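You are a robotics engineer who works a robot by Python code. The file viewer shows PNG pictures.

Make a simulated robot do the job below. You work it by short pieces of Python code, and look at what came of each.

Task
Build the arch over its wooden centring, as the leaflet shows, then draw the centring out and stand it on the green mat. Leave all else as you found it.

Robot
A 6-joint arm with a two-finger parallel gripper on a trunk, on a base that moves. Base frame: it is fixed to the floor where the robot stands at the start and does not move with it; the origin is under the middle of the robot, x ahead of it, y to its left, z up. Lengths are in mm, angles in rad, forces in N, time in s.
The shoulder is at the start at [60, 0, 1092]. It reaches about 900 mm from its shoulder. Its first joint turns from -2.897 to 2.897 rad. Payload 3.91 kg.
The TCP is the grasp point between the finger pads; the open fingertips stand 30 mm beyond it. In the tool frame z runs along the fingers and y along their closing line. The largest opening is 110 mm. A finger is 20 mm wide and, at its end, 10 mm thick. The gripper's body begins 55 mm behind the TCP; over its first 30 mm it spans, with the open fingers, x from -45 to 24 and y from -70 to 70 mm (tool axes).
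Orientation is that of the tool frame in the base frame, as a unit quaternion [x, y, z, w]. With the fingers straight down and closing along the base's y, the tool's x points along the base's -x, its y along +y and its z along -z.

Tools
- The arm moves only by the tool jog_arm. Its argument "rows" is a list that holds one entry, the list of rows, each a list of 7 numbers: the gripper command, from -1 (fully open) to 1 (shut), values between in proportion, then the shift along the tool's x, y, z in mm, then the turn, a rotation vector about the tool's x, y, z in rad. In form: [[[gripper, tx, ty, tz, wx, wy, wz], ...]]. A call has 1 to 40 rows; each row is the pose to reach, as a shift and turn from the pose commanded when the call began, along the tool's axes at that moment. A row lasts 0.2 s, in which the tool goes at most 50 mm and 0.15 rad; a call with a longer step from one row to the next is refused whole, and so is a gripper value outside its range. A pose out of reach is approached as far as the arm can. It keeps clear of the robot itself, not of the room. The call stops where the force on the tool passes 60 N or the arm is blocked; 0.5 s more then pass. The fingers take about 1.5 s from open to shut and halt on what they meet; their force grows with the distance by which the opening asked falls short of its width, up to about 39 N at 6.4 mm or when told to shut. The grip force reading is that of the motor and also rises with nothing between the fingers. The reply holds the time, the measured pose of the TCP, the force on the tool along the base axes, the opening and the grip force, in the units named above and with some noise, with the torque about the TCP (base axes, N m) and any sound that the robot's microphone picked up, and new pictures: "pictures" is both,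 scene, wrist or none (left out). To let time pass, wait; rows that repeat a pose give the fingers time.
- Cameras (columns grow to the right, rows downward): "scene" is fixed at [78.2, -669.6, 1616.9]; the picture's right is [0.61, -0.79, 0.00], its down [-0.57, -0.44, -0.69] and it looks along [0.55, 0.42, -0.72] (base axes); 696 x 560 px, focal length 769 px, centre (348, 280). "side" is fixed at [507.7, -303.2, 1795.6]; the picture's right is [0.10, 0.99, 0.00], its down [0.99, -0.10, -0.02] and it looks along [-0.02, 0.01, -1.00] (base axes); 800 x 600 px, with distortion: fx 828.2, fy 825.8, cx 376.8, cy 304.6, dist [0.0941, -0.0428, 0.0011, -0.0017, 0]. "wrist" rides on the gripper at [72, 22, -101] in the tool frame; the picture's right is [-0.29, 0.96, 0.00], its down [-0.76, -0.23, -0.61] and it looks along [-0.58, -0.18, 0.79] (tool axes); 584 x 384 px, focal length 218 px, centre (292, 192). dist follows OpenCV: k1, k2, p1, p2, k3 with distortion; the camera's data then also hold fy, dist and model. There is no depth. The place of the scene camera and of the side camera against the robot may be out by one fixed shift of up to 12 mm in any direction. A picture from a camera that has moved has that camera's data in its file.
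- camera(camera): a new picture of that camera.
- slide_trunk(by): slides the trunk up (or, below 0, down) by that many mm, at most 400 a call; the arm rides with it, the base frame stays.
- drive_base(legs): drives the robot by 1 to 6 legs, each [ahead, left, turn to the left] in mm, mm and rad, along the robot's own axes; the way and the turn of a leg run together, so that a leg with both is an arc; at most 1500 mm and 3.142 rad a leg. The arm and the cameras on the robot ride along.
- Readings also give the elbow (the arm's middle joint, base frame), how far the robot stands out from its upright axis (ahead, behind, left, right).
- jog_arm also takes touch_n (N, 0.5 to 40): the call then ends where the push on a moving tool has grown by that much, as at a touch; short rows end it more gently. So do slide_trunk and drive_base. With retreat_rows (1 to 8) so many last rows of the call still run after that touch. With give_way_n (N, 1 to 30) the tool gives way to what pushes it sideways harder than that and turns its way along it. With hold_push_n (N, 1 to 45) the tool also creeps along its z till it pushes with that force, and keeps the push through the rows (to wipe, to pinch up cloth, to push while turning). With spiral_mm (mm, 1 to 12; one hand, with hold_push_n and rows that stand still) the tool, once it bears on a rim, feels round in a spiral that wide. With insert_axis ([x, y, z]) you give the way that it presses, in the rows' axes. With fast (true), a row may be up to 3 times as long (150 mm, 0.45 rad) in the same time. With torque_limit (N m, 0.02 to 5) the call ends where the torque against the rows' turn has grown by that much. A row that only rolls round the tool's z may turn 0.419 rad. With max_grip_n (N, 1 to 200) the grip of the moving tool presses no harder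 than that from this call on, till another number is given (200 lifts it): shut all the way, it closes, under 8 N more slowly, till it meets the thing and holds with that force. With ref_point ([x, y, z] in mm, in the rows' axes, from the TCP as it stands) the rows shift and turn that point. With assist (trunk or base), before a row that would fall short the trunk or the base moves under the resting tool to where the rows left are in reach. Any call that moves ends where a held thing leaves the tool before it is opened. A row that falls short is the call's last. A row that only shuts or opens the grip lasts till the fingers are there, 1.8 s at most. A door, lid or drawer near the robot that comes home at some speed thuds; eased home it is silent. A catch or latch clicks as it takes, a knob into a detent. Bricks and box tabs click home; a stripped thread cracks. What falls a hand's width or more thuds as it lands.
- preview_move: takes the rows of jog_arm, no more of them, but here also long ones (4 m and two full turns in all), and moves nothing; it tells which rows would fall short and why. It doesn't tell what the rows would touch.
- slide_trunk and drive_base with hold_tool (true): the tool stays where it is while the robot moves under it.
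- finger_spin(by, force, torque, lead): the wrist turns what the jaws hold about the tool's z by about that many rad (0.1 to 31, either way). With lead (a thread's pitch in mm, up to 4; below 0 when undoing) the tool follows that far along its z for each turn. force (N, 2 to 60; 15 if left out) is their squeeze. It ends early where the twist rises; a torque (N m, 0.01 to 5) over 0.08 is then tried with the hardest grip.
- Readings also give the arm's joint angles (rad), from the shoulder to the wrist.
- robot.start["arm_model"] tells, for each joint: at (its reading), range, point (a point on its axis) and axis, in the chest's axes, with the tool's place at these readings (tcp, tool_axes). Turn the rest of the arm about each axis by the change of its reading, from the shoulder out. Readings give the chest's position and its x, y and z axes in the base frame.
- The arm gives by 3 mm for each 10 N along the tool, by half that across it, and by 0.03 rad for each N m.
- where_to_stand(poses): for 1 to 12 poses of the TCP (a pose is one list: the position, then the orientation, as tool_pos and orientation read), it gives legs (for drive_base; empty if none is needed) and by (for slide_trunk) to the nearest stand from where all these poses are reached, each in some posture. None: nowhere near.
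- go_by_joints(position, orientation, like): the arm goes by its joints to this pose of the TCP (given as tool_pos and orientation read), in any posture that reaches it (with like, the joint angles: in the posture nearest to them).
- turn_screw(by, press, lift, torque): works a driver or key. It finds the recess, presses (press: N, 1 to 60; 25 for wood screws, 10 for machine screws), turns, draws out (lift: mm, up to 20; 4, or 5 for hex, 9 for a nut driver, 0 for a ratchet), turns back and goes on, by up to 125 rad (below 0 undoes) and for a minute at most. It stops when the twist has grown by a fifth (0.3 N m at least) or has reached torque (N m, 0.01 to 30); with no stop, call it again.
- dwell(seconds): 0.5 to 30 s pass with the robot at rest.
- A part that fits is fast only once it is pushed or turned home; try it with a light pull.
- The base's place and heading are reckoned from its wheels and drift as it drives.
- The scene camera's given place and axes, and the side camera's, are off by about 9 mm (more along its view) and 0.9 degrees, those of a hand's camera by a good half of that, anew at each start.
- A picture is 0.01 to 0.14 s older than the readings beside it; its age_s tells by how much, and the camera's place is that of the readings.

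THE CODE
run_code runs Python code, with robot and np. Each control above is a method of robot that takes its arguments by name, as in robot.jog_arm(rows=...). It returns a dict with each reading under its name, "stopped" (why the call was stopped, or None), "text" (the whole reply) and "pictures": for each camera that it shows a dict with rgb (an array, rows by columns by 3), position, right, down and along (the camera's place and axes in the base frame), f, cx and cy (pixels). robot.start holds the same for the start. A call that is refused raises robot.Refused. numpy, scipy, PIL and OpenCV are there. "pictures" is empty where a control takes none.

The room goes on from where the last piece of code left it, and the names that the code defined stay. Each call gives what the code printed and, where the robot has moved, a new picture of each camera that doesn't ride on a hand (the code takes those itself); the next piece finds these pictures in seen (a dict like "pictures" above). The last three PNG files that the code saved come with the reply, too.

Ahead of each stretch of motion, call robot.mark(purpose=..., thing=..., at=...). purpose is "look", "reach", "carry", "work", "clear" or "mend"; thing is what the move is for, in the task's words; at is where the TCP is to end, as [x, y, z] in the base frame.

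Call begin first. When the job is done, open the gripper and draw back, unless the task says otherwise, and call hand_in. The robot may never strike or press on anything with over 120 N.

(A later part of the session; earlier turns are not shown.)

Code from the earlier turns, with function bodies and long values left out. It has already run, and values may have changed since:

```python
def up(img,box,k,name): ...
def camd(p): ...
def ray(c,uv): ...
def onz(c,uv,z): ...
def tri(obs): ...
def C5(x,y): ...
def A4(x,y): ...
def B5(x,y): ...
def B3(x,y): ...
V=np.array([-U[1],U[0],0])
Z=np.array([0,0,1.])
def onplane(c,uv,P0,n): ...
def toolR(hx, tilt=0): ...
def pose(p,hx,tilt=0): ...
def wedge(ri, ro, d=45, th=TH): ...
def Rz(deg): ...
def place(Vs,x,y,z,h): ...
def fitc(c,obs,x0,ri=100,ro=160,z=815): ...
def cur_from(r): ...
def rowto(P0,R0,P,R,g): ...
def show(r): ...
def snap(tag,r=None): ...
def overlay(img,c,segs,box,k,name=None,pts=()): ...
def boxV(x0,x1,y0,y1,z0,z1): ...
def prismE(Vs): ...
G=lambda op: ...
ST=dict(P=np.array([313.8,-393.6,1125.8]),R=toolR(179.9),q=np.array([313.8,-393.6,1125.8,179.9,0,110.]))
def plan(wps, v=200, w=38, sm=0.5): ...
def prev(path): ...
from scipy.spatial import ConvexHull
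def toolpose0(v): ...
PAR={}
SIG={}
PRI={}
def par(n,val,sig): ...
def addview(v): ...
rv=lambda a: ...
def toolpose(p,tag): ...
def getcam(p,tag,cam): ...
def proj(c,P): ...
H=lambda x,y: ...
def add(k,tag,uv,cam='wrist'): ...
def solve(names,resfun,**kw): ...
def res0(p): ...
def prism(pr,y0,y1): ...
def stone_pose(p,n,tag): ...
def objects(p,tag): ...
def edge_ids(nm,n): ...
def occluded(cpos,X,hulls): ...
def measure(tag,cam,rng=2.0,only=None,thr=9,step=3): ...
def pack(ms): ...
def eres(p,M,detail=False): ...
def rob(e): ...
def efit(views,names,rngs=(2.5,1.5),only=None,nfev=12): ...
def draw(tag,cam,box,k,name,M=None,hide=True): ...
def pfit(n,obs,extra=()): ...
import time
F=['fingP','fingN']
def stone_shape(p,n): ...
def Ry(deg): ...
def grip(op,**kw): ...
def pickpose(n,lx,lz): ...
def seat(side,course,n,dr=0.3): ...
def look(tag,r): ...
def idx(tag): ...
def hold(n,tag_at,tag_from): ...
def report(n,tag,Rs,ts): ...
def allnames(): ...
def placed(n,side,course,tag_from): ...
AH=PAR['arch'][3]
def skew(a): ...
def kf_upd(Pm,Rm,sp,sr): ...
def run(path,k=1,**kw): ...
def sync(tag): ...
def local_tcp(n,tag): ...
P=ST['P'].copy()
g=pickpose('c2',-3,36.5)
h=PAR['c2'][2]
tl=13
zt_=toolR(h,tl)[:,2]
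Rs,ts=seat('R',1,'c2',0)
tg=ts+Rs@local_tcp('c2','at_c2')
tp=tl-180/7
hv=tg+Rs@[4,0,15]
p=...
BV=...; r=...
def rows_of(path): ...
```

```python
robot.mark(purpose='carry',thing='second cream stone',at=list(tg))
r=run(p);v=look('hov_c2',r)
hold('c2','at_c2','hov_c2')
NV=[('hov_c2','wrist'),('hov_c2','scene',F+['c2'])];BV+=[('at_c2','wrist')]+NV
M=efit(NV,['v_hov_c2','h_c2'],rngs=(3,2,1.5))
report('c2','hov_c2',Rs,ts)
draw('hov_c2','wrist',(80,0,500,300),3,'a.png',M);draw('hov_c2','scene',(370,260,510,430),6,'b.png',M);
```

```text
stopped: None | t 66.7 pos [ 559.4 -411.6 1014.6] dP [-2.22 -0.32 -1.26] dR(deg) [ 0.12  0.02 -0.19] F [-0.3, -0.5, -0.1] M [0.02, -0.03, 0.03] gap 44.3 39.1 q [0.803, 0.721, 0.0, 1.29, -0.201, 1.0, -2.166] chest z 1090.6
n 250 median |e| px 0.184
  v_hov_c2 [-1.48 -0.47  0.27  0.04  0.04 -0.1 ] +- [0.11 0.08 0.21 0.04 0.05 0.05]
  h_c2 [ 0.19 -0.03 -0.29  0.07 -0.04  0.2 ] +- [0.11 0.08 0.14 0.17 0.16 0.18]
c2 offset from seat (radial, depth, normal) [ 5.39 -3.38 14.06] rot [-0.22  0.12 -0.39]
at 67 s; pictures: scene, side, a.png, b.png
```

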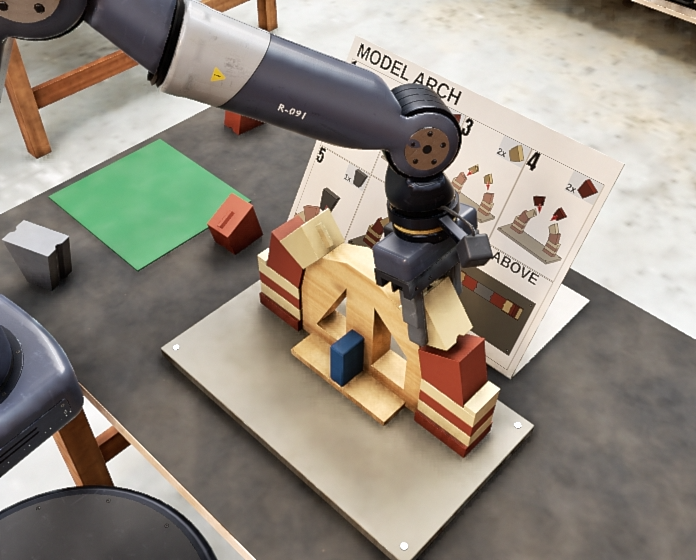

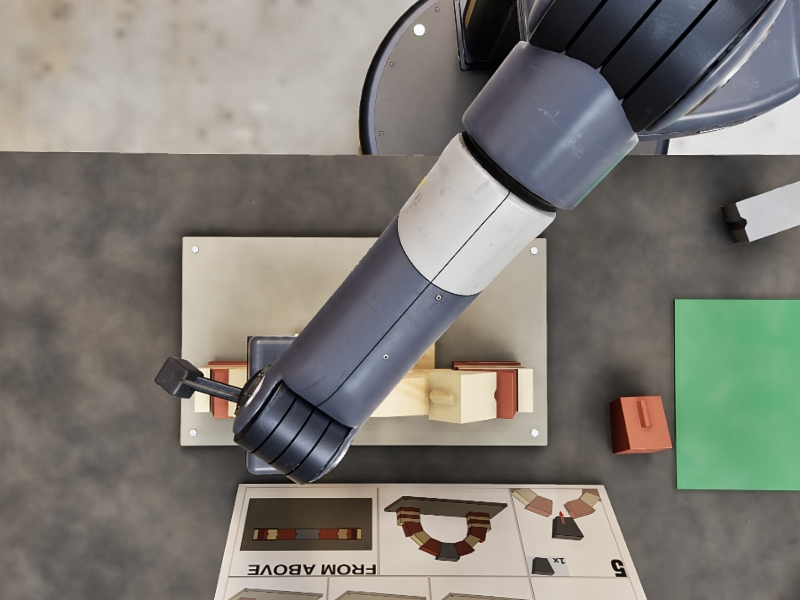

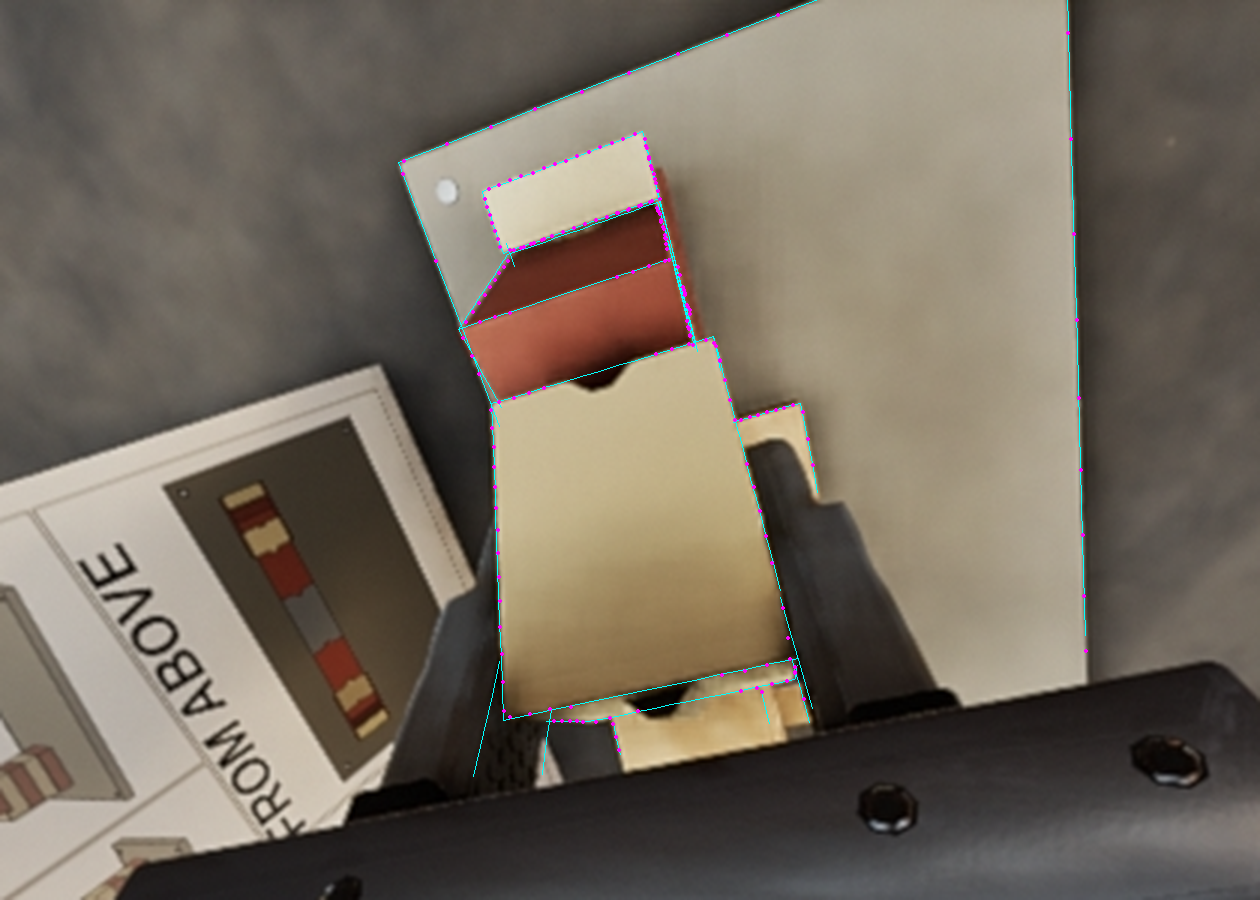

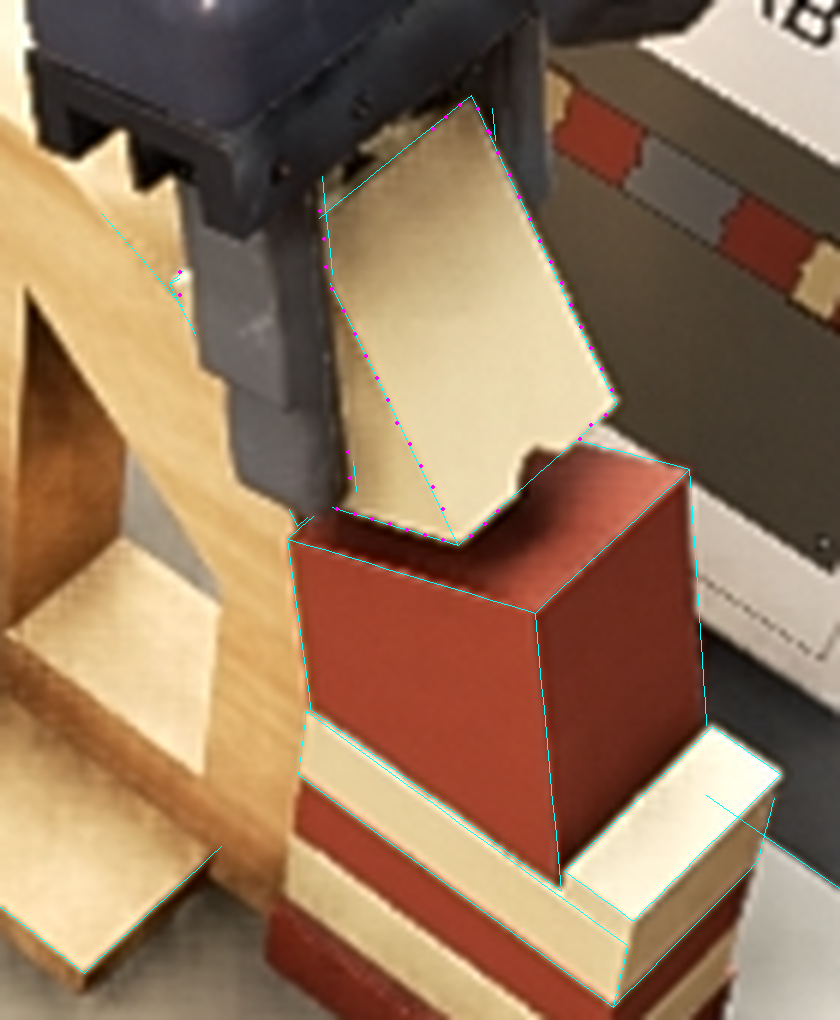

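```python
t0=time.time()
used={b[0] for b in BV}
def allnames(): return [k for k in PAR if k not in('v_start','g_start') and not k.startswith('g_') and (not k.startswith('v_') or k[2:] in {b[0] for b in BV})]
def gfit(views,names,rng=1.5,it=6):
    M={(v[0],v[1]):pack(measure(v[0],v[1],rng,v[2] if len(v)>2 else None)) for v in views}
    M={k:v for k,v in M.items() if v};tags=list(dict.fromkeys(k[0] for k in M));Ms={t:{k:v for k,v in M.items() if k[0]==t} for t in tags}
    cols=[(n,i) for n in names for i in range(len(PAR[n]))]
    e0={t:eres(PAR,Ms[t]) for t in tags};off=np.cumsum([0]+[len(e0[t]) for t in tags]);J=np.zeros((off[-1],len(cols)))
    for c,(n,i) in enumerate(cols):
        p=dict(PAR);p[n]=PAR[n].copy();p[n][i]+=1e-3
        for a,t in enumerate(tags):
            if n.startswith('v_') and n[2:]!=t: continue
            J[off[a]:off[a+1],c]=(eres(p,Ms[t])-e0[t])/1e-3
    e=np.concatenate([e0[t] for t in tags]);sg=np.array([SIG[n][i] for n,i in cols]);d0=np.array([PAR[n][i]-PRI[n][i] for n,i in cols]);dx=np.zeros(len(cols))
    for _ in range(20):
        w_=0.4/(1+(e+J@dx)**2);Hs=J.T@(J*w_[:,None])+np.diag(1/sg**2);dx=-np.linalg.solve(Hs,J.T@(w_*e)+d0/sg**2)
    for c,(n,i) in enumerate(cols): PAR[n]=PAR[n].copy();PAR[n][i]+=dx[c]
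    print(len(e),'median',np.median(np.abs(e))*.5,np.median(np.abs(e+J@dx))*.5);return M
M=gfit(BV,allnames())
for k in allnames(): print(k,PAR[k])
print(time.time()-t0)
Rs,ts=seat('R',1,'c2',0);report('c2','hov_c2',Rs,ts)
```

```text
5462 median 0.17184512386087125 0.16562295123697873
scene [-12.08   1.24  -0.59  -0.49  -0.55   0.13]
side [-4.07 -8.04 -5.85  0.3   0.26  0.1 ]
mount [ 1.2  -3.15  7.29 -0.38  0.5  -0.11]
v_drove [ 0.74 -0.05 -0.13 -0.05 -0.    0.06]
v_mid1 [-0.21  0.18 -0.02 -0.04  0.05  0.06]
v_above_r1 [-0.77 -0.7  -0.48  0.02  0.04  0.02]
zt [819.76]
arch [ 571.76 -322.67  915.15   84.07]
plate [209.42 -69.77 169.43 834.15]
pier [100.3  175.68 160.13  22.51   7.68]
cent [ 0.   -0.05  0.02]
cdim [100.39  99.67  99.97  99.82  17.82  -1.2 ]
foot [ 79.83  57.91 844.45]
red [ 98.07 157.39  44.57  25.63]
cream [ 98.01 142.85  44.78  25.73]
keyd [22.21 39.57 74.77 44.48]
mat [631.51 153.31 109.37 120.02]
r1 [553.24 -33.81 247.23]
r2 [653.17 -21.17  -2.77]
r3 [880.91 178.58 168.8 ]
r4 [889.9   15.81 289.24]
c1 [781.33  17.75  70.7 ]
c2 [414.05 272.75  81.82]
key [425.55 137.2  103.26]
v_at_r1 [-0.95 -0.61  0.51  0.04 -0.01 -0.  ]
v_hov_r1 [ 0.75  0.63 -0.16 -0.01 -0.02 -0.02]
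h_r1 [-1.03  0.17  0.91 -0.12  0.4  -0.03]
v_above_r4 [-0.22  0.14  0.33 -0.05  0.05  0.01]
s_r1 [-0.29 -0.4   0.25 -0.    0.12 -0.16]
v_at_r4 [-0.45  0.25  0.03 -0.   -0.04  0.  ]
v_hov_r4 [ 0.5  -0.31  0.19  0.01 -0.04 -0.03]
h_r4 [ 0.19 -0.11 -0.18  0.08 -0.51 -0.02]
v_above_c1 [ 0.21 -0.07 -0.39 -0.    0.02 -0.02]
s_r4 [ 0.54  0.6   0.5   0.19 -0.53 -0.03]
v_at_c1 [ 0.1   0.22  0.54  0.01 -0.06 -0.07]
v_hov_c1 [-0.66  0.23 -0.08 -0.    0.04 -0.02]
h_c1 [-0.54  0.02 -0.02  0.09  0.29 -0.07]
v_above_c2 [ 0.84  0.43 -0.5   0.04 -0.01  0.1 ]
s_c1 [-1.09  0.4   0.49  0.2  -0.39 -0.38]
v_at_c2 [ 0.71 -0.19  0.14  0.01  0.01  0.  ]
v_hov_c2 [-0.55 -0.15  0.04  0.02  0.01 -0.05]
h_c2 [ 0.09 -0.06 -0.5   0.06  0.19  0.03]
2.9896421432495117
c2 offset from seat (radial, depth, normal) [ 5.29 -3.41 14.17] rot [-0.25 -0.14 -0.41]
at 67 s; pictures: none, as the robot has not moved
```

```python
AH=PAR['arch'][3]
def rel(moves,Rs,dyaw=0,dtilt=0,**kw):
    # small moves in the seat's axes from the pose now commanded
    P=ST['P'].copy();R=ST['R'];y=R[:,1];hx=np.degrees(np.arctan2(y[1],y[0]))+90;hx+=360*np.round((ST['q'][3]-hx)/360)
    tl=np.degrees(np.arcsin(-R[2,0]));ST['q'][3:5]=hx,tl
    return run(plan([(*(P+Rs@np.array(m[:3])),hx+dyaw,tl+dtilt,ST['q'][5],m[3]) for m in moves],sm=0.2),k=0,**kw)
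sync('hov_c2')
r=rel([(-3.8,3.5,-7.5,20),(-5.4,3.5,-15,12)],Rs,dyaw=0.45,touch_n=6);v=look('set_c2',r)
M=efit([('set_c2','wrist'),('set_c2','scene',F+['c2'])],['v_set_c2'],rngs=(3,2,1.5))
report('c2','set_c2',Rs,ts)
up(v['scene'],(370,260,510,430),5,'b.png')
```

```text
sync [-0.59 -0.63  0.3 ] [ 0.15  0.09 -0.18] left [-0.06 -0.07  0.03]
stopped: None | t 68.4 pos [ 562.  -412.9 1000. ] dP [-0.52  1.23  0.8 ] dR(deg) [ 0.09  0.08 -0.1 ] F [-0.8, 0.0, 1.4] M [0.01, 0.02, 0.0] gap 44.3 38.4 q [0.799, 0.75, 0.0, 1.292, -0.204, 0.969, -2.164] chest z 1090.6
n 242 median |e| px 0.173
  v_set_c2 [-0.32 -0.02  0.08  0.05  0.01 -0.04] +- [0.09 0.07 0.18 0.04 0.05 0.05]
c2 offset from seat (radial, depth, normal) [-0.97  0.43  0.28] rot [-0.08 -0.11 -0.02]
at 68 s; pictures: scene, side, b.png
```

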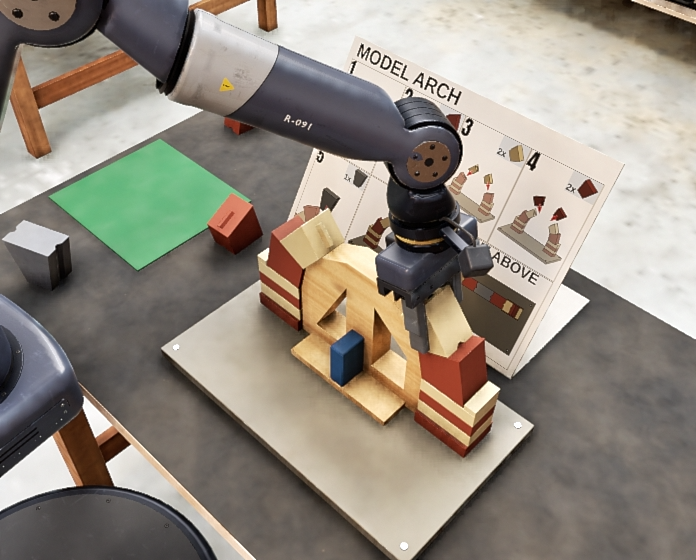

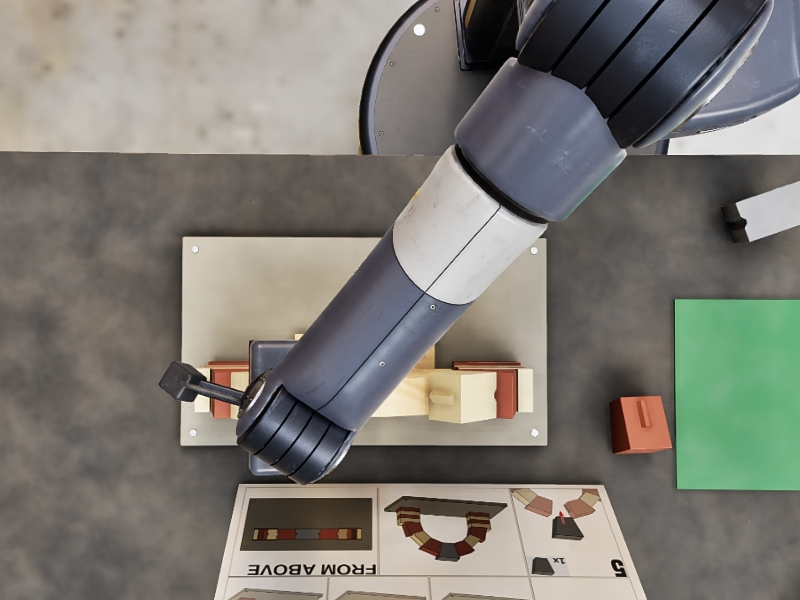

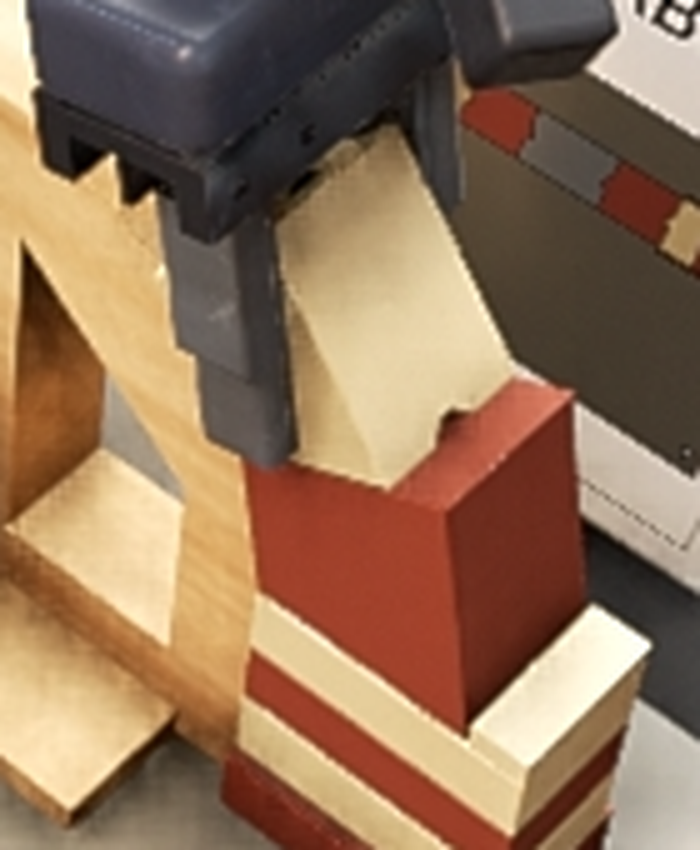

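```python
P=ST['P'].copy()
robot.mark(purpose='clear',thing='second cream stone',at=list(P+[0,0,90]))
r=grip(66)
g=pickpose('r2',0,37);h=PAR['r2'][2]+180;tl=-30;zt_=toolR(h,tl)[:,2]
p=plan([(*(P+95*Z),AH+180,tp,66,150),(600,-210,1095,222,-15,66),(680,-45,1010,h+4,tl+3,66),(*(g-120*zt_),h,tl,66),(*(g-82*zt_),h,tl,66,150)])
def clearance(path,tag,skip=(),held=None):
    # smallest distance from the hand's boxes to the things, along a path
    O=objects(PAR,tag);hs={n:ConvexHull(Vs).equations for n,Vs in O.items() if n not in skip and n not in('fingP','fingN','_fP','_fN','_body','_box','_wr','_cam','_fore')}
    def grid(b,st=6):
        ax=[np.linspace(b[2*i],b[2*i+1],max(2,int(abs(b[2*i+1]-b[2*i])/st)+1)) for i in range(3)]
        X=np.stack(np.meshgrid(*ax,indexing='ij'),-1);m=np.ones(X.shape[:3],bool);m[1:-1,1:-1,1:-1]=False;return X[m]
    parts=dict(body=grid((-24,24,-62,62,-105,-55)),box=grid((-46,0,-18,18,-105,-62)),wr=grid((-42,42,-42,42,-250,-105)),cam=grid((55,98,2,44,-135,-90)))
    best={}
    for k,q in enumerate(path):
        gp=max(q[5],held or 0)/2;parts['fing']=np.vstack([grid((-10,10,s_*gp,s_*(gp+14),-55,30)) for s_ in(1,-1)])
        R=toolR(q[3],q[4])
        for pn,X in parts.items():
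            Xw=X@R.T+q[:3]
            for n,eq in hs.items():
                d=(Xw@eq[:,:3].T+eq[:,3]).max(1).min()
                if d<best.get((pn,n),(1e9,))[0]: best[pn,n]=(round(float(d),1),k)
    print(sorted([(v,k) for k,v in best.items()])[:9])
clearance(p,'hov_c2',skip=('c2',))
if 'every row' in prev(p):
    robot.mark(purpose='reach',thing='third red stone',at=list(g))
    r=run(p);v=look('above_r2',r);placed('c2','R',1,'above_r2')
    BV+=[('above_r2','wrist'),('above_r2','scene',['c2','r4','c1']),('above_r2','side',['c2','r4','c1'])]
    M=efit(BV[-3:],['v_above_r2','s_c2'],rngs=(3,2,1.5))
    draw('above_r2','wrist',(0,0,584,300),2,'a.png',M);draw('above_r2','scene',(240,170,520,460),4,'b.png',M)
```

```text
grip: None [562.9, -413.3, 998.6] F [0.0, -0.2, 0.3] M [-0.02, 0.0, -0.01] gap 66.3 0.1
[((10.6, 0), ('fing', 'r4')), ((12.2, 19), ('fing', 'r2')), ((15.0, 0), ('fing', 'cent')), ((21.4, 10), ('fing', 'c1')), ((27.2, 19), ('box', '_leaf')), ((30.3, 19), ('wr', '_leaf')), ((30.7, 12), ('fing', 'r1')), ((44.8, 0), ('box', 'cent')), ((47.1, 19), ('body', '_leaf'))]
20 rows: every row is in reach
stopped: None | t 74.1 pos [693.8 -21.7 928.6] dP [-0.32  1.45  0.83] dR(deg) [-0.07  0.02  0.3 ] F [0.3, -0.1, -0.2] M [0.01, -0.01, 0.0] gap 66.3 0.0 q [0.044, 1.066, 0.0, 1.005, -0.002, 1.592, -0.002] chest z 1092.4
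n 685 median |e| px 0.187
  v_above_r2 [ 0.77  0.01 -0.29  0.03  0.02  0.  ] +- [0.09 0.09 0.14 0.05 0.06 0.02]
  s_c2 [-1.04  0.36  0.19 -0.13  0.3  -0.23] +- [0.18 0.11 0.16 0.16 0.21 0.2 ]
at 74 s; pictures: scene, side, a.png, b.png
```

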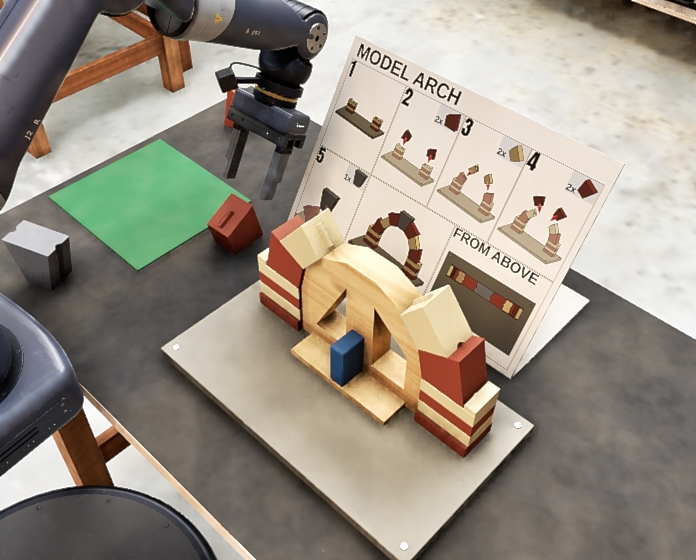

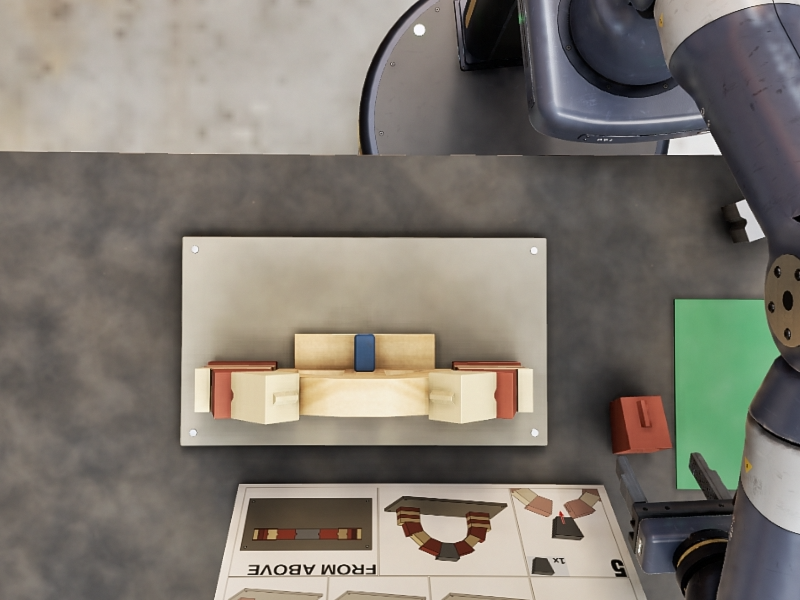

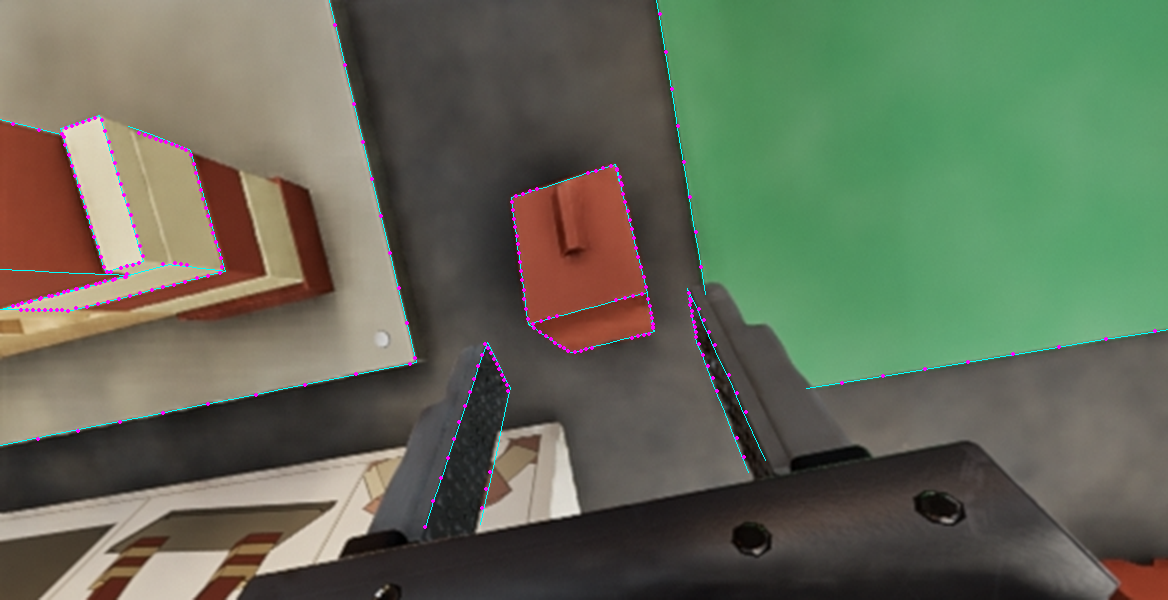

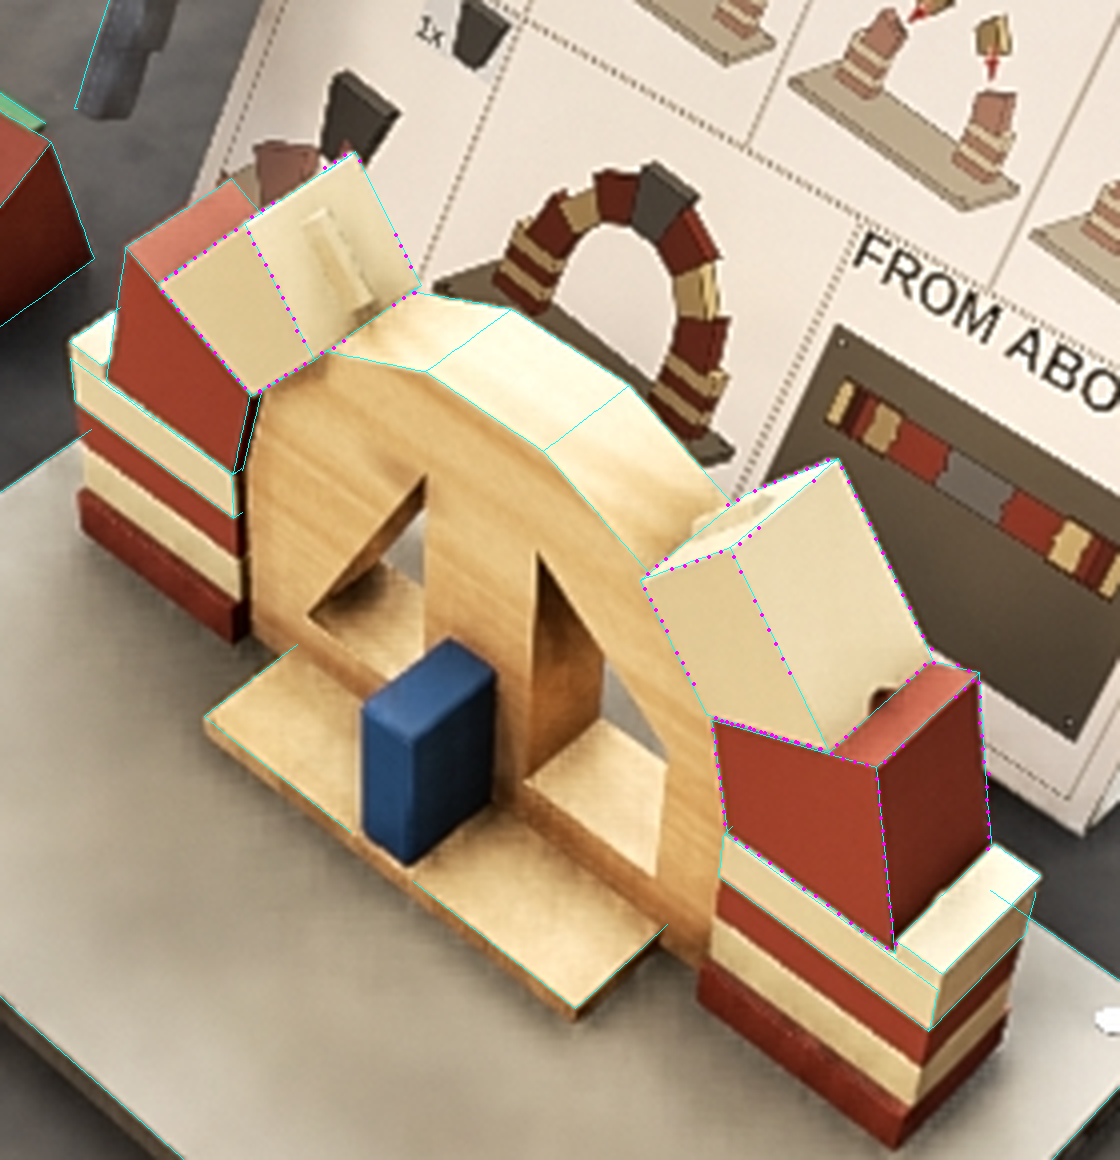

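```python
def held_clear(path,n,tag):
    O=objects(PAR,tag);P,R=toolpose(PAR,tag);Vs=(O[n]-P)@R
    X=np.vstack([a+np.linspace(0,1,15)[:,None]*(b-a) for a,b in prismE(Vs)]+[(Vs[i]+Vs[i+4])/2+np.linspace(0,1,15)[:,None]*((Vs[(i+1)%4]+Vs[(i+1)%4+4])/2-(Vs[i]+Vs[i+4])/2) for i in range(4)])
    hs={m:ConvexHull(W_).equations for m,W_ in O.items() if m!=n and m not in('fingP','fingN','_fP','_fN','_body','_box','_wr','_cam','_fore','mat')}
    out=[]
    for q in path:
        Xw=X@toolR(q[3],q[4]).T+q[:3];out.append(min((round(float((Xw@eq[:,:3].T+eq[:,3]).max(1).min())),m) for m,eq in hs.items()))
    print(out);return min(out)[0]
sync('above_r2')
g=pickpose('r2',0,36.5);h=PAR['r2'][2]+180;tl=-30;zt_=toolR(h,tl)[:,2]
robot.mark(purpose='reach',thing='third red stone',at=list(g))
p=plan([(*(g-62*zt_),h,tl,66,100),(*g,h,tl,66,90)]);clearance(p,'above_r2')
r=run(p);v=look('at_r2',r)
assert not r['stopped']
M=efit([('at_r2','wrist'),('at_r2','scene',F)],['v_at_r2'],rngs=(3,2,1.5));sync('at_r2')
r=grip(0)
Rs,ts=seat('L',2,'r2',0);tg=ts+Rs@local_tcp('r2','at_r2');tp=tl+360/7;hv=tg+Rs@[5,0,15]
robot.mark(purpose='carry',thing='third red stone',at=list(tg))
p=plan([(g[0],g[1],g[2]+40,h,tl,0,120),(635,-35,1010,205,-14,0),(600,-140,1112,242,8,0),(*(hv+62*Z),AH+180,tp,0),(*hv,AH+180,tp,0,90)])
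clearance(p,'at_r2',skip=('r2',),held=45);hc=held_clear(p,'r2','at_r2')
if 'every row' in prev(p) and 40<r['finger_gap']<47 and hc>=6:
    r=run(p);v=look('hov_r2',r)
    hold('r2','at_r2','hov_r2')
    NV=[('hov_r2','wrist'),('hov_r2','scene',F+['r2'])];BV+=[('at_r2','wrist')]+NV
    M=efit(NV,['v_hov_r2','h_r2'],rngs=(3,2,1.5))
    report('r2','hov_r2',Rs,ts)
    draw('hov_r2','wrist',(80,0,500,300),3,'a.png',M);draw('hov_r2','scene',(260,130,420,300),6,'b.png',M)
```

```text
sync [ 0.47 -0.04 -0.33] [-0.04  0.01  0.19] left [ 0.06 -0.01 -0.04]
[((4.7, 6), ('fing', 'mat')), ((10.0, 0), ('fing', 'r2')), ((13.7, 6), ('body', 'r2')), ((21.3, 6), ('box', 'r2')), ((26.5, 5), ('box', '_leaf')), ((29.6, 5), ('wr', '_leaf')), ((46.1, 6), ('wr', 'r2')), ((46.4, 6), ('body', '_leaf')), ((50.7, 6), ('fing', 'plate'))]
stopped: None | t 76.0 pos [654.  -20.5 855.4] dP [ 0.83  0.67 -0.86] dR(deg) [-0.1  -0.09  0.19] F [-0.1, -0.6, 0.2] M [0.02, 0.01, -0.01] gap 66.3 0.1 q [0.044, 1.114, 0.0, 1.187, -0.002, 1.363, -0.002] chest z 1092.4
n 118 median |e| px 0.302
  v_at_r2 [-0.45 -0.62 -0.02  0.02 -0.    0.03] +- [0.06 0.06 0.13 0.06 0.07 0.05]
sync [ 0.47 -0.34 -0.74] [-0.1   0.    0.22] left [ 0.14 -0.1  -0.22]
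grip: None [654.3, -20.7, 855.8] F [-0.7, 1.1, 3.1] M [-0.02, -0.03, 0.01] gap 44.7 39.2
tcp in stone [ 0.68 -0.16 35.56]
[((15.1, 0), ('fing', 'mat')), ((19.4, 21), ('fing', 'c1')), ((19.5, 21), ('fing', 'cent')), ((28.0, 0), ('box', '_leaf')), ((31.1, 0), ('wr', '_leaf')), ((47.9, 0), ('body', '_leaf')), ((54.4, 21), ('cam', 'c2')), ((55.7, 11), ('fing', 'r1')), ((57.8, 3), ('fing', 'plate'))]
[(31, '_leaf'), (37, '_leaf'), (49, '_leaf'), (62, '_leaf'), (72, 'plate'), (87, '_pbL'), (78, 'lipL'), (71, 'lipL'), (69, 'lipL'), (71, 'r1'), (56, 'r1'), (52, 'r1'), (50, 'r1'), (63, 'r1'), (39, 'c1'), (26, 'c1'), (38, 'c1'), (42, 'c1'), (33, 'c1'), (22, 'cent'), (13, 'cent'), (10, 'cent')]
22 rows: every row is in reach
stopped: None | t 82.0 pos [ 576.  -279.5 1052.8] dP [-0.42 -1.66  0.05] dR(deg) [-0.19  0.36 -0.27] F [-0.1, -0.3, -1.4] M [-0.04, -0.04, -0.04] gap 44.7 38.8 q [0.777, 0.663, 0.0, 1.29, 0.288, 1.433, -2.316] chest z 1092.6
n 179 median |e| px 0.21
  v_hov_r2 [-0.68 -0.64 -1.02  0.01 -0.01 -0.05] +- [0.16 0.2  0.3  0.04 0.06 0.03]
  h_r2 [-0.18  0.04  0.37 -0.03 -0.64 -0.27] +- [0.13 0.11 0.25 0.18 0.31 0.19]
r2 offset from seat (radial, depth, normal) [ 3.95  0.11 16.14] rot [ 0.05 -0.41 -0.17]
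at 82 s; pictures: scene, side, a.png, b.png
```

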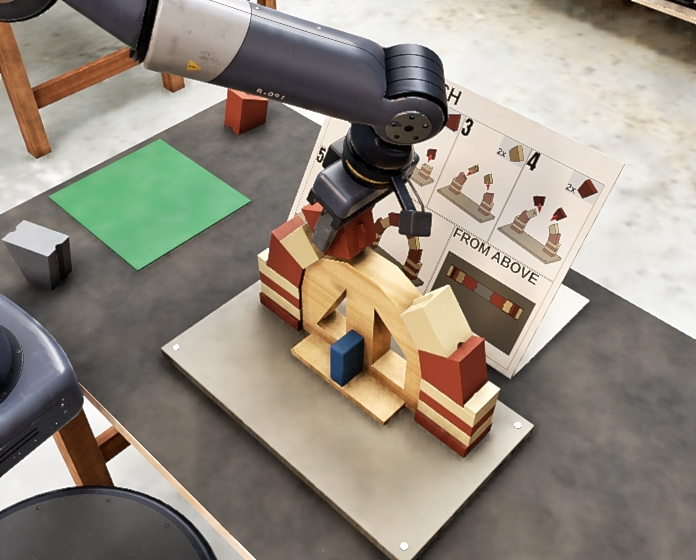

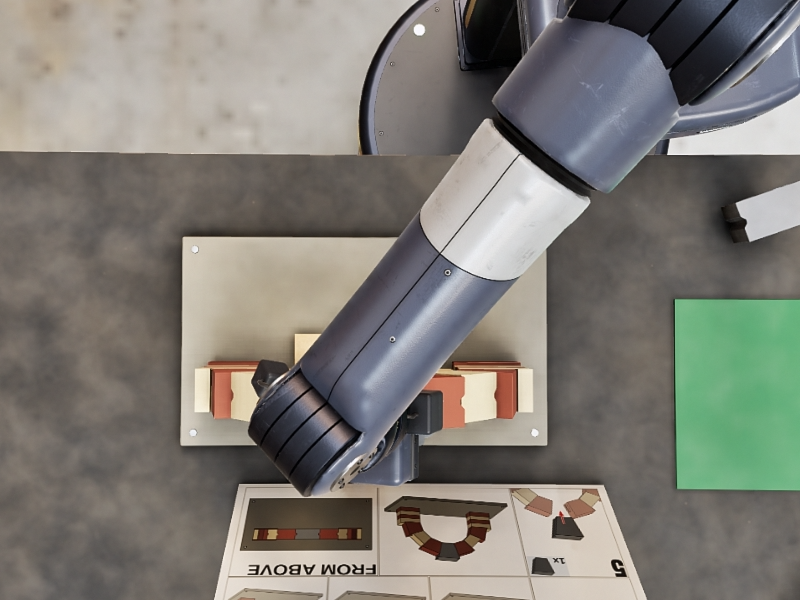

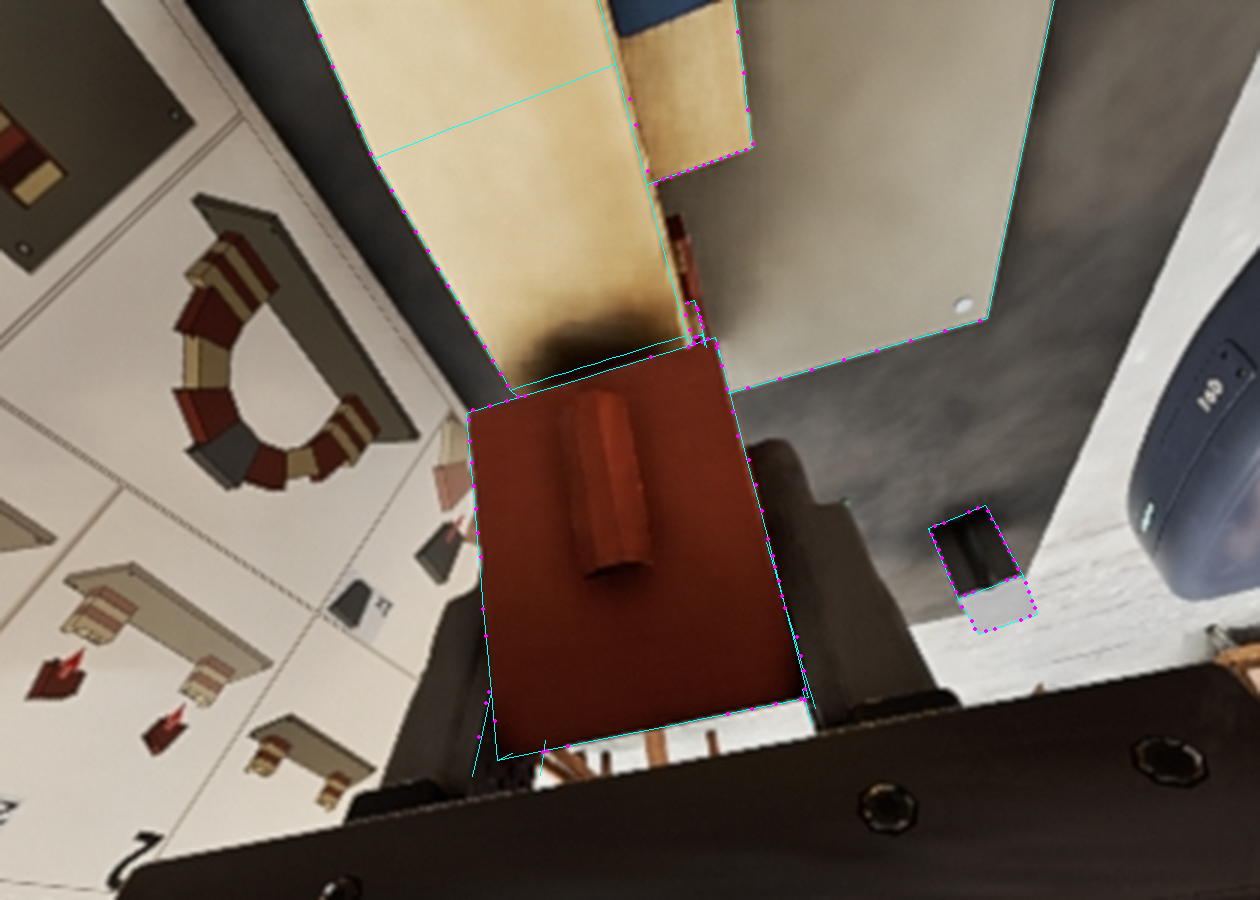

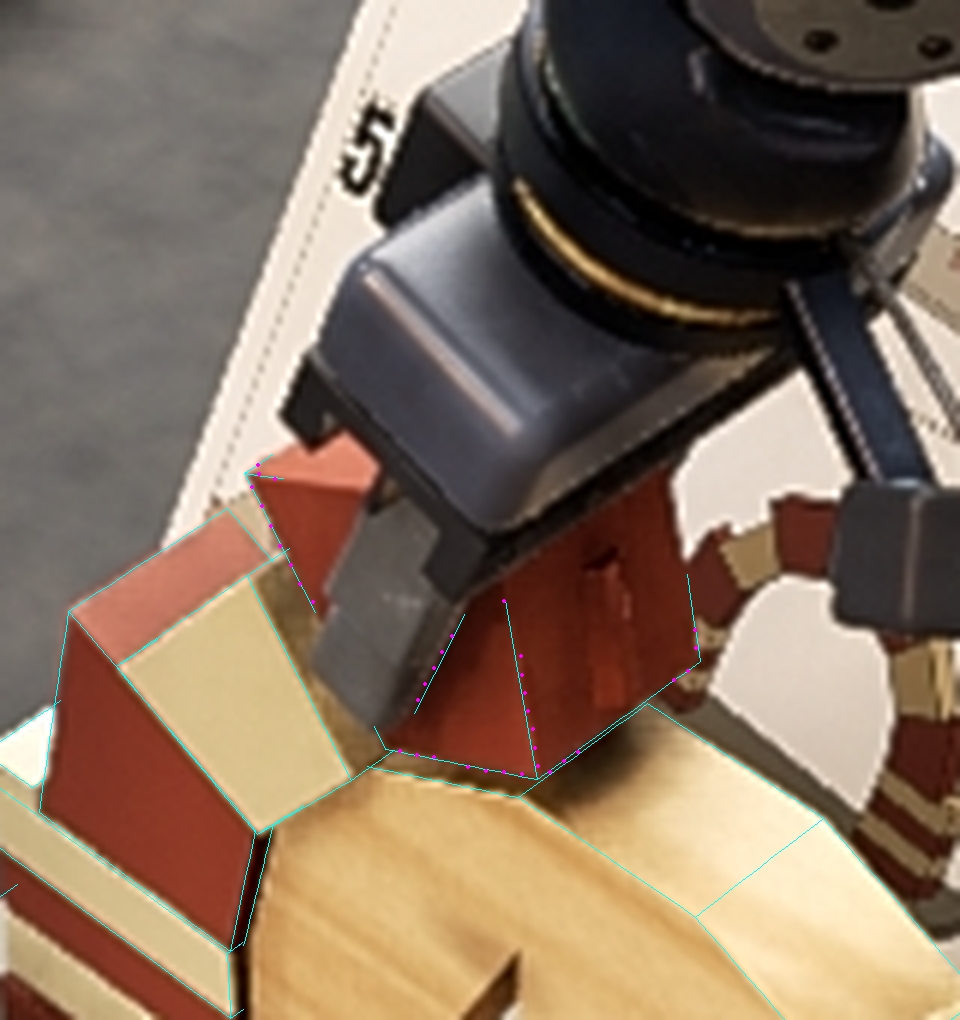

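```python
sync('hov_r2')
r=rel([(-3.2,0.1,-10.5,22),(-4.4,0.1,-16.3,12)],Rs,dyaw=0.1,dtilt=-0.1,touch_n=5);v=look('set_r2',r)
M=efit([('set_r2','wrist'),('set_r2','scene',F+['r2'])],['v_set_r2'],rngs=(3,2,1.5))
report('r2','set_r2',Rs,ts)
up(v['scene'],(260,150,420,300),6,'b.png');up(v['side'],(380,340,540,440),6,'a.png')
```

```text
sync [-0.01 -1.1  -0.08] [-0.19  0.22 -0.31] left [-0.   -0.17 -0.01]
stopped: None | t 84.1 pos [ 577.8 -269.2 1039.8] dP [0.69 0.52 0.67] dR(deg) [-0.01  0.17  0.12] F [-0.4, -2.4, 2.4] M [0.04, -0.05, -0.05] gap 44.7 38.7 q [0.761, 0.667, 0.0, 1.326, 0.295, 1.391, -2.323] chest z 1092.7
n 194 median |e| px 0.236
  v_set_r2 [ 0.07 -1.05 -0.88 -0.    0.09 -0.01] +- [0.09 0.16 0.17 0.04 0.06 0.03]
r2 offset from seat (radial, depth, normal) [-0.37  0.08 -0.07] rot [ 0.47 -0.48  0.13]
at 84 s; pictures: scene, side, b.png, a.png
```

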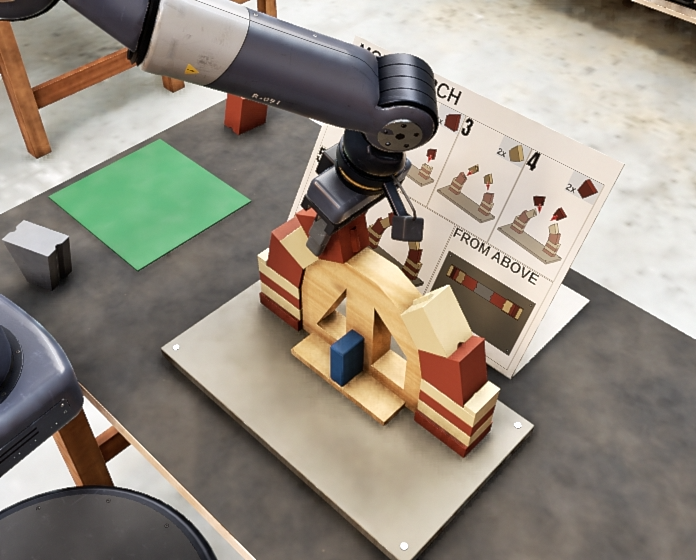

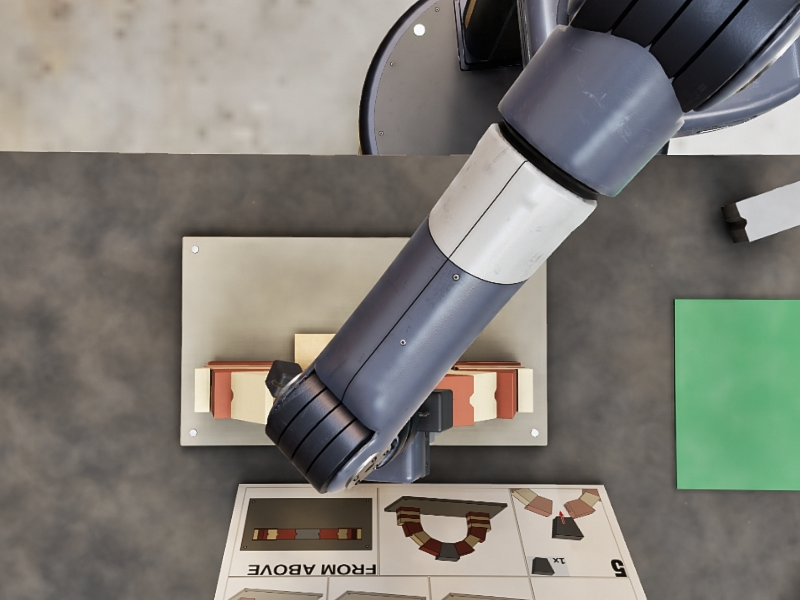

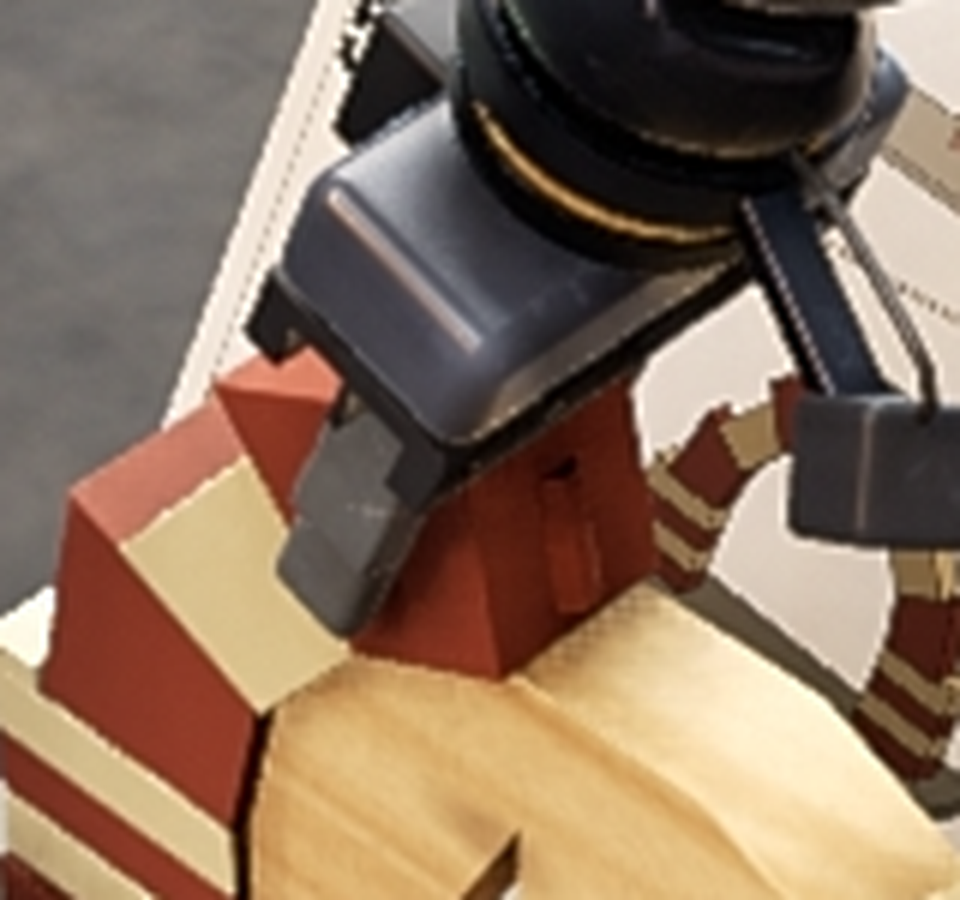

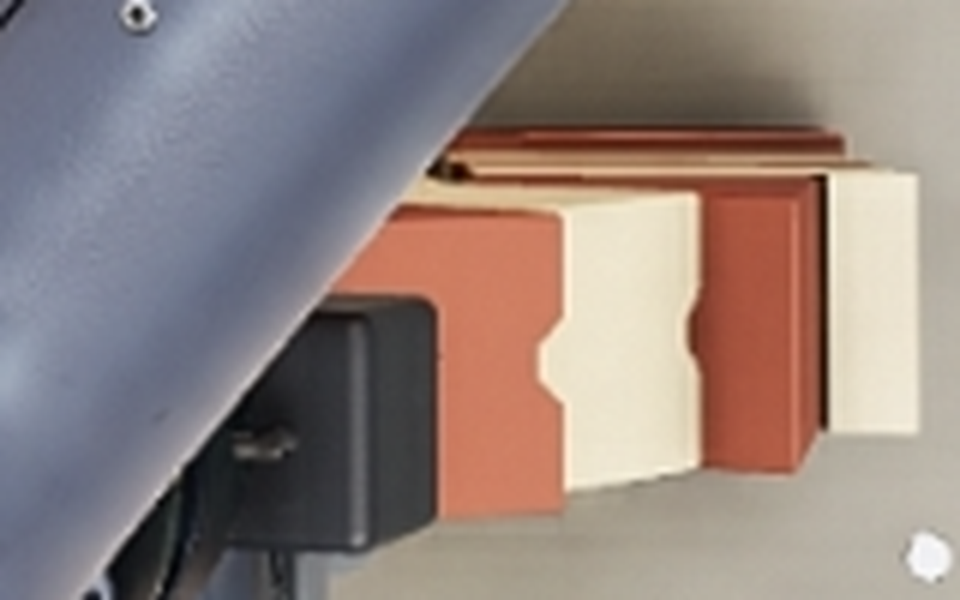

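```python
P=ST['P'].copy()
robot.mark(purpose='clear',thing='third red stone',at=list(P+[0,0,85]))
r=grip(66)
g=pickpose('r3',0,37);h=PAR['r3'][2];tl=30;zt_=toolR(h,tl)[:,2]
p=plan([(*(P+90*Z),AH+180,tp,66,150),(690,-20,1080,212,24,66),(*(g-130*zt_),h,tl,66),(*(g-82*zt_),h,tl,66,150)])
clearance(p,'set_r2')
if 'every row' in prev(p):
    robot.mark(purpose='reach',thing='fourth red stone',at=list(g))
    r=run(p);v=look('above_r3',r);placed('r2','L',2,'above_r3')
    BV+=[('above_r3','wrist'),('above_r3','scene',['r2','c1']),('above_r3','side',['r2','c1'])]
    M=efit(BV[-3:],['v_above_r3','s_r2'],rngs=(3,2,1.5))
    draw('above_r3','wrist',(0,0,584,300),2,'a.png',M);draw('above_r3','scene',(240,170,520,460),4,'b.png',M)
```

```text
grip: None [576.4, -268.6, 1037.9] F [0.3, 0.8, 0.5] M [0.02, -0.05, -0.02] gap 65.7 0.1
[((10.1, 0), ('fing', 'r2')), ((10.5, 0), ('fing', 'c1')), ((12.2, 20), ('fing', 'r3')), ((16.2, 0), ('fing', 'cent')), ((18.3, 0), ('body', 'r2')), ((27.9, 0), ('box', 'r2')), ((48.7, 0), ('wr', 'r2')), ((56.2, 0), ('cam', 'c2')), ((64.2, 0), ('fing', 'r1'))]
21 rows: every row is in reach
stopped: None | t 89.4 pos [842.2 189.3 925. ] dP [ 1.51  2.75 -2.77] dR(deg) [-0.03  0.09  0.27] F [0.9, -0.5, 0.0] M [0.01, 0.01, 0.01] gap 65.7 0.1 q [-0.377, 1.031, 0.0, 1.087, -0.475, 0.625, 0.901] chest z 1091.2
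n 383 median |e| px 0.199
  v_above_r3 [-1.58 -0.87  0.13 -0.03  0.07 -0.03] +- [0.25 0.15 0.2  0.07 0.07 0.08]
  s_r2 [-1.26  0.22  0.46  0.25 -0.48  0.13] +- [0.14 0.09 0.14 0.13 0.16 0.13]
at 89 s; pictures: scene, side, a.png, b.png
```

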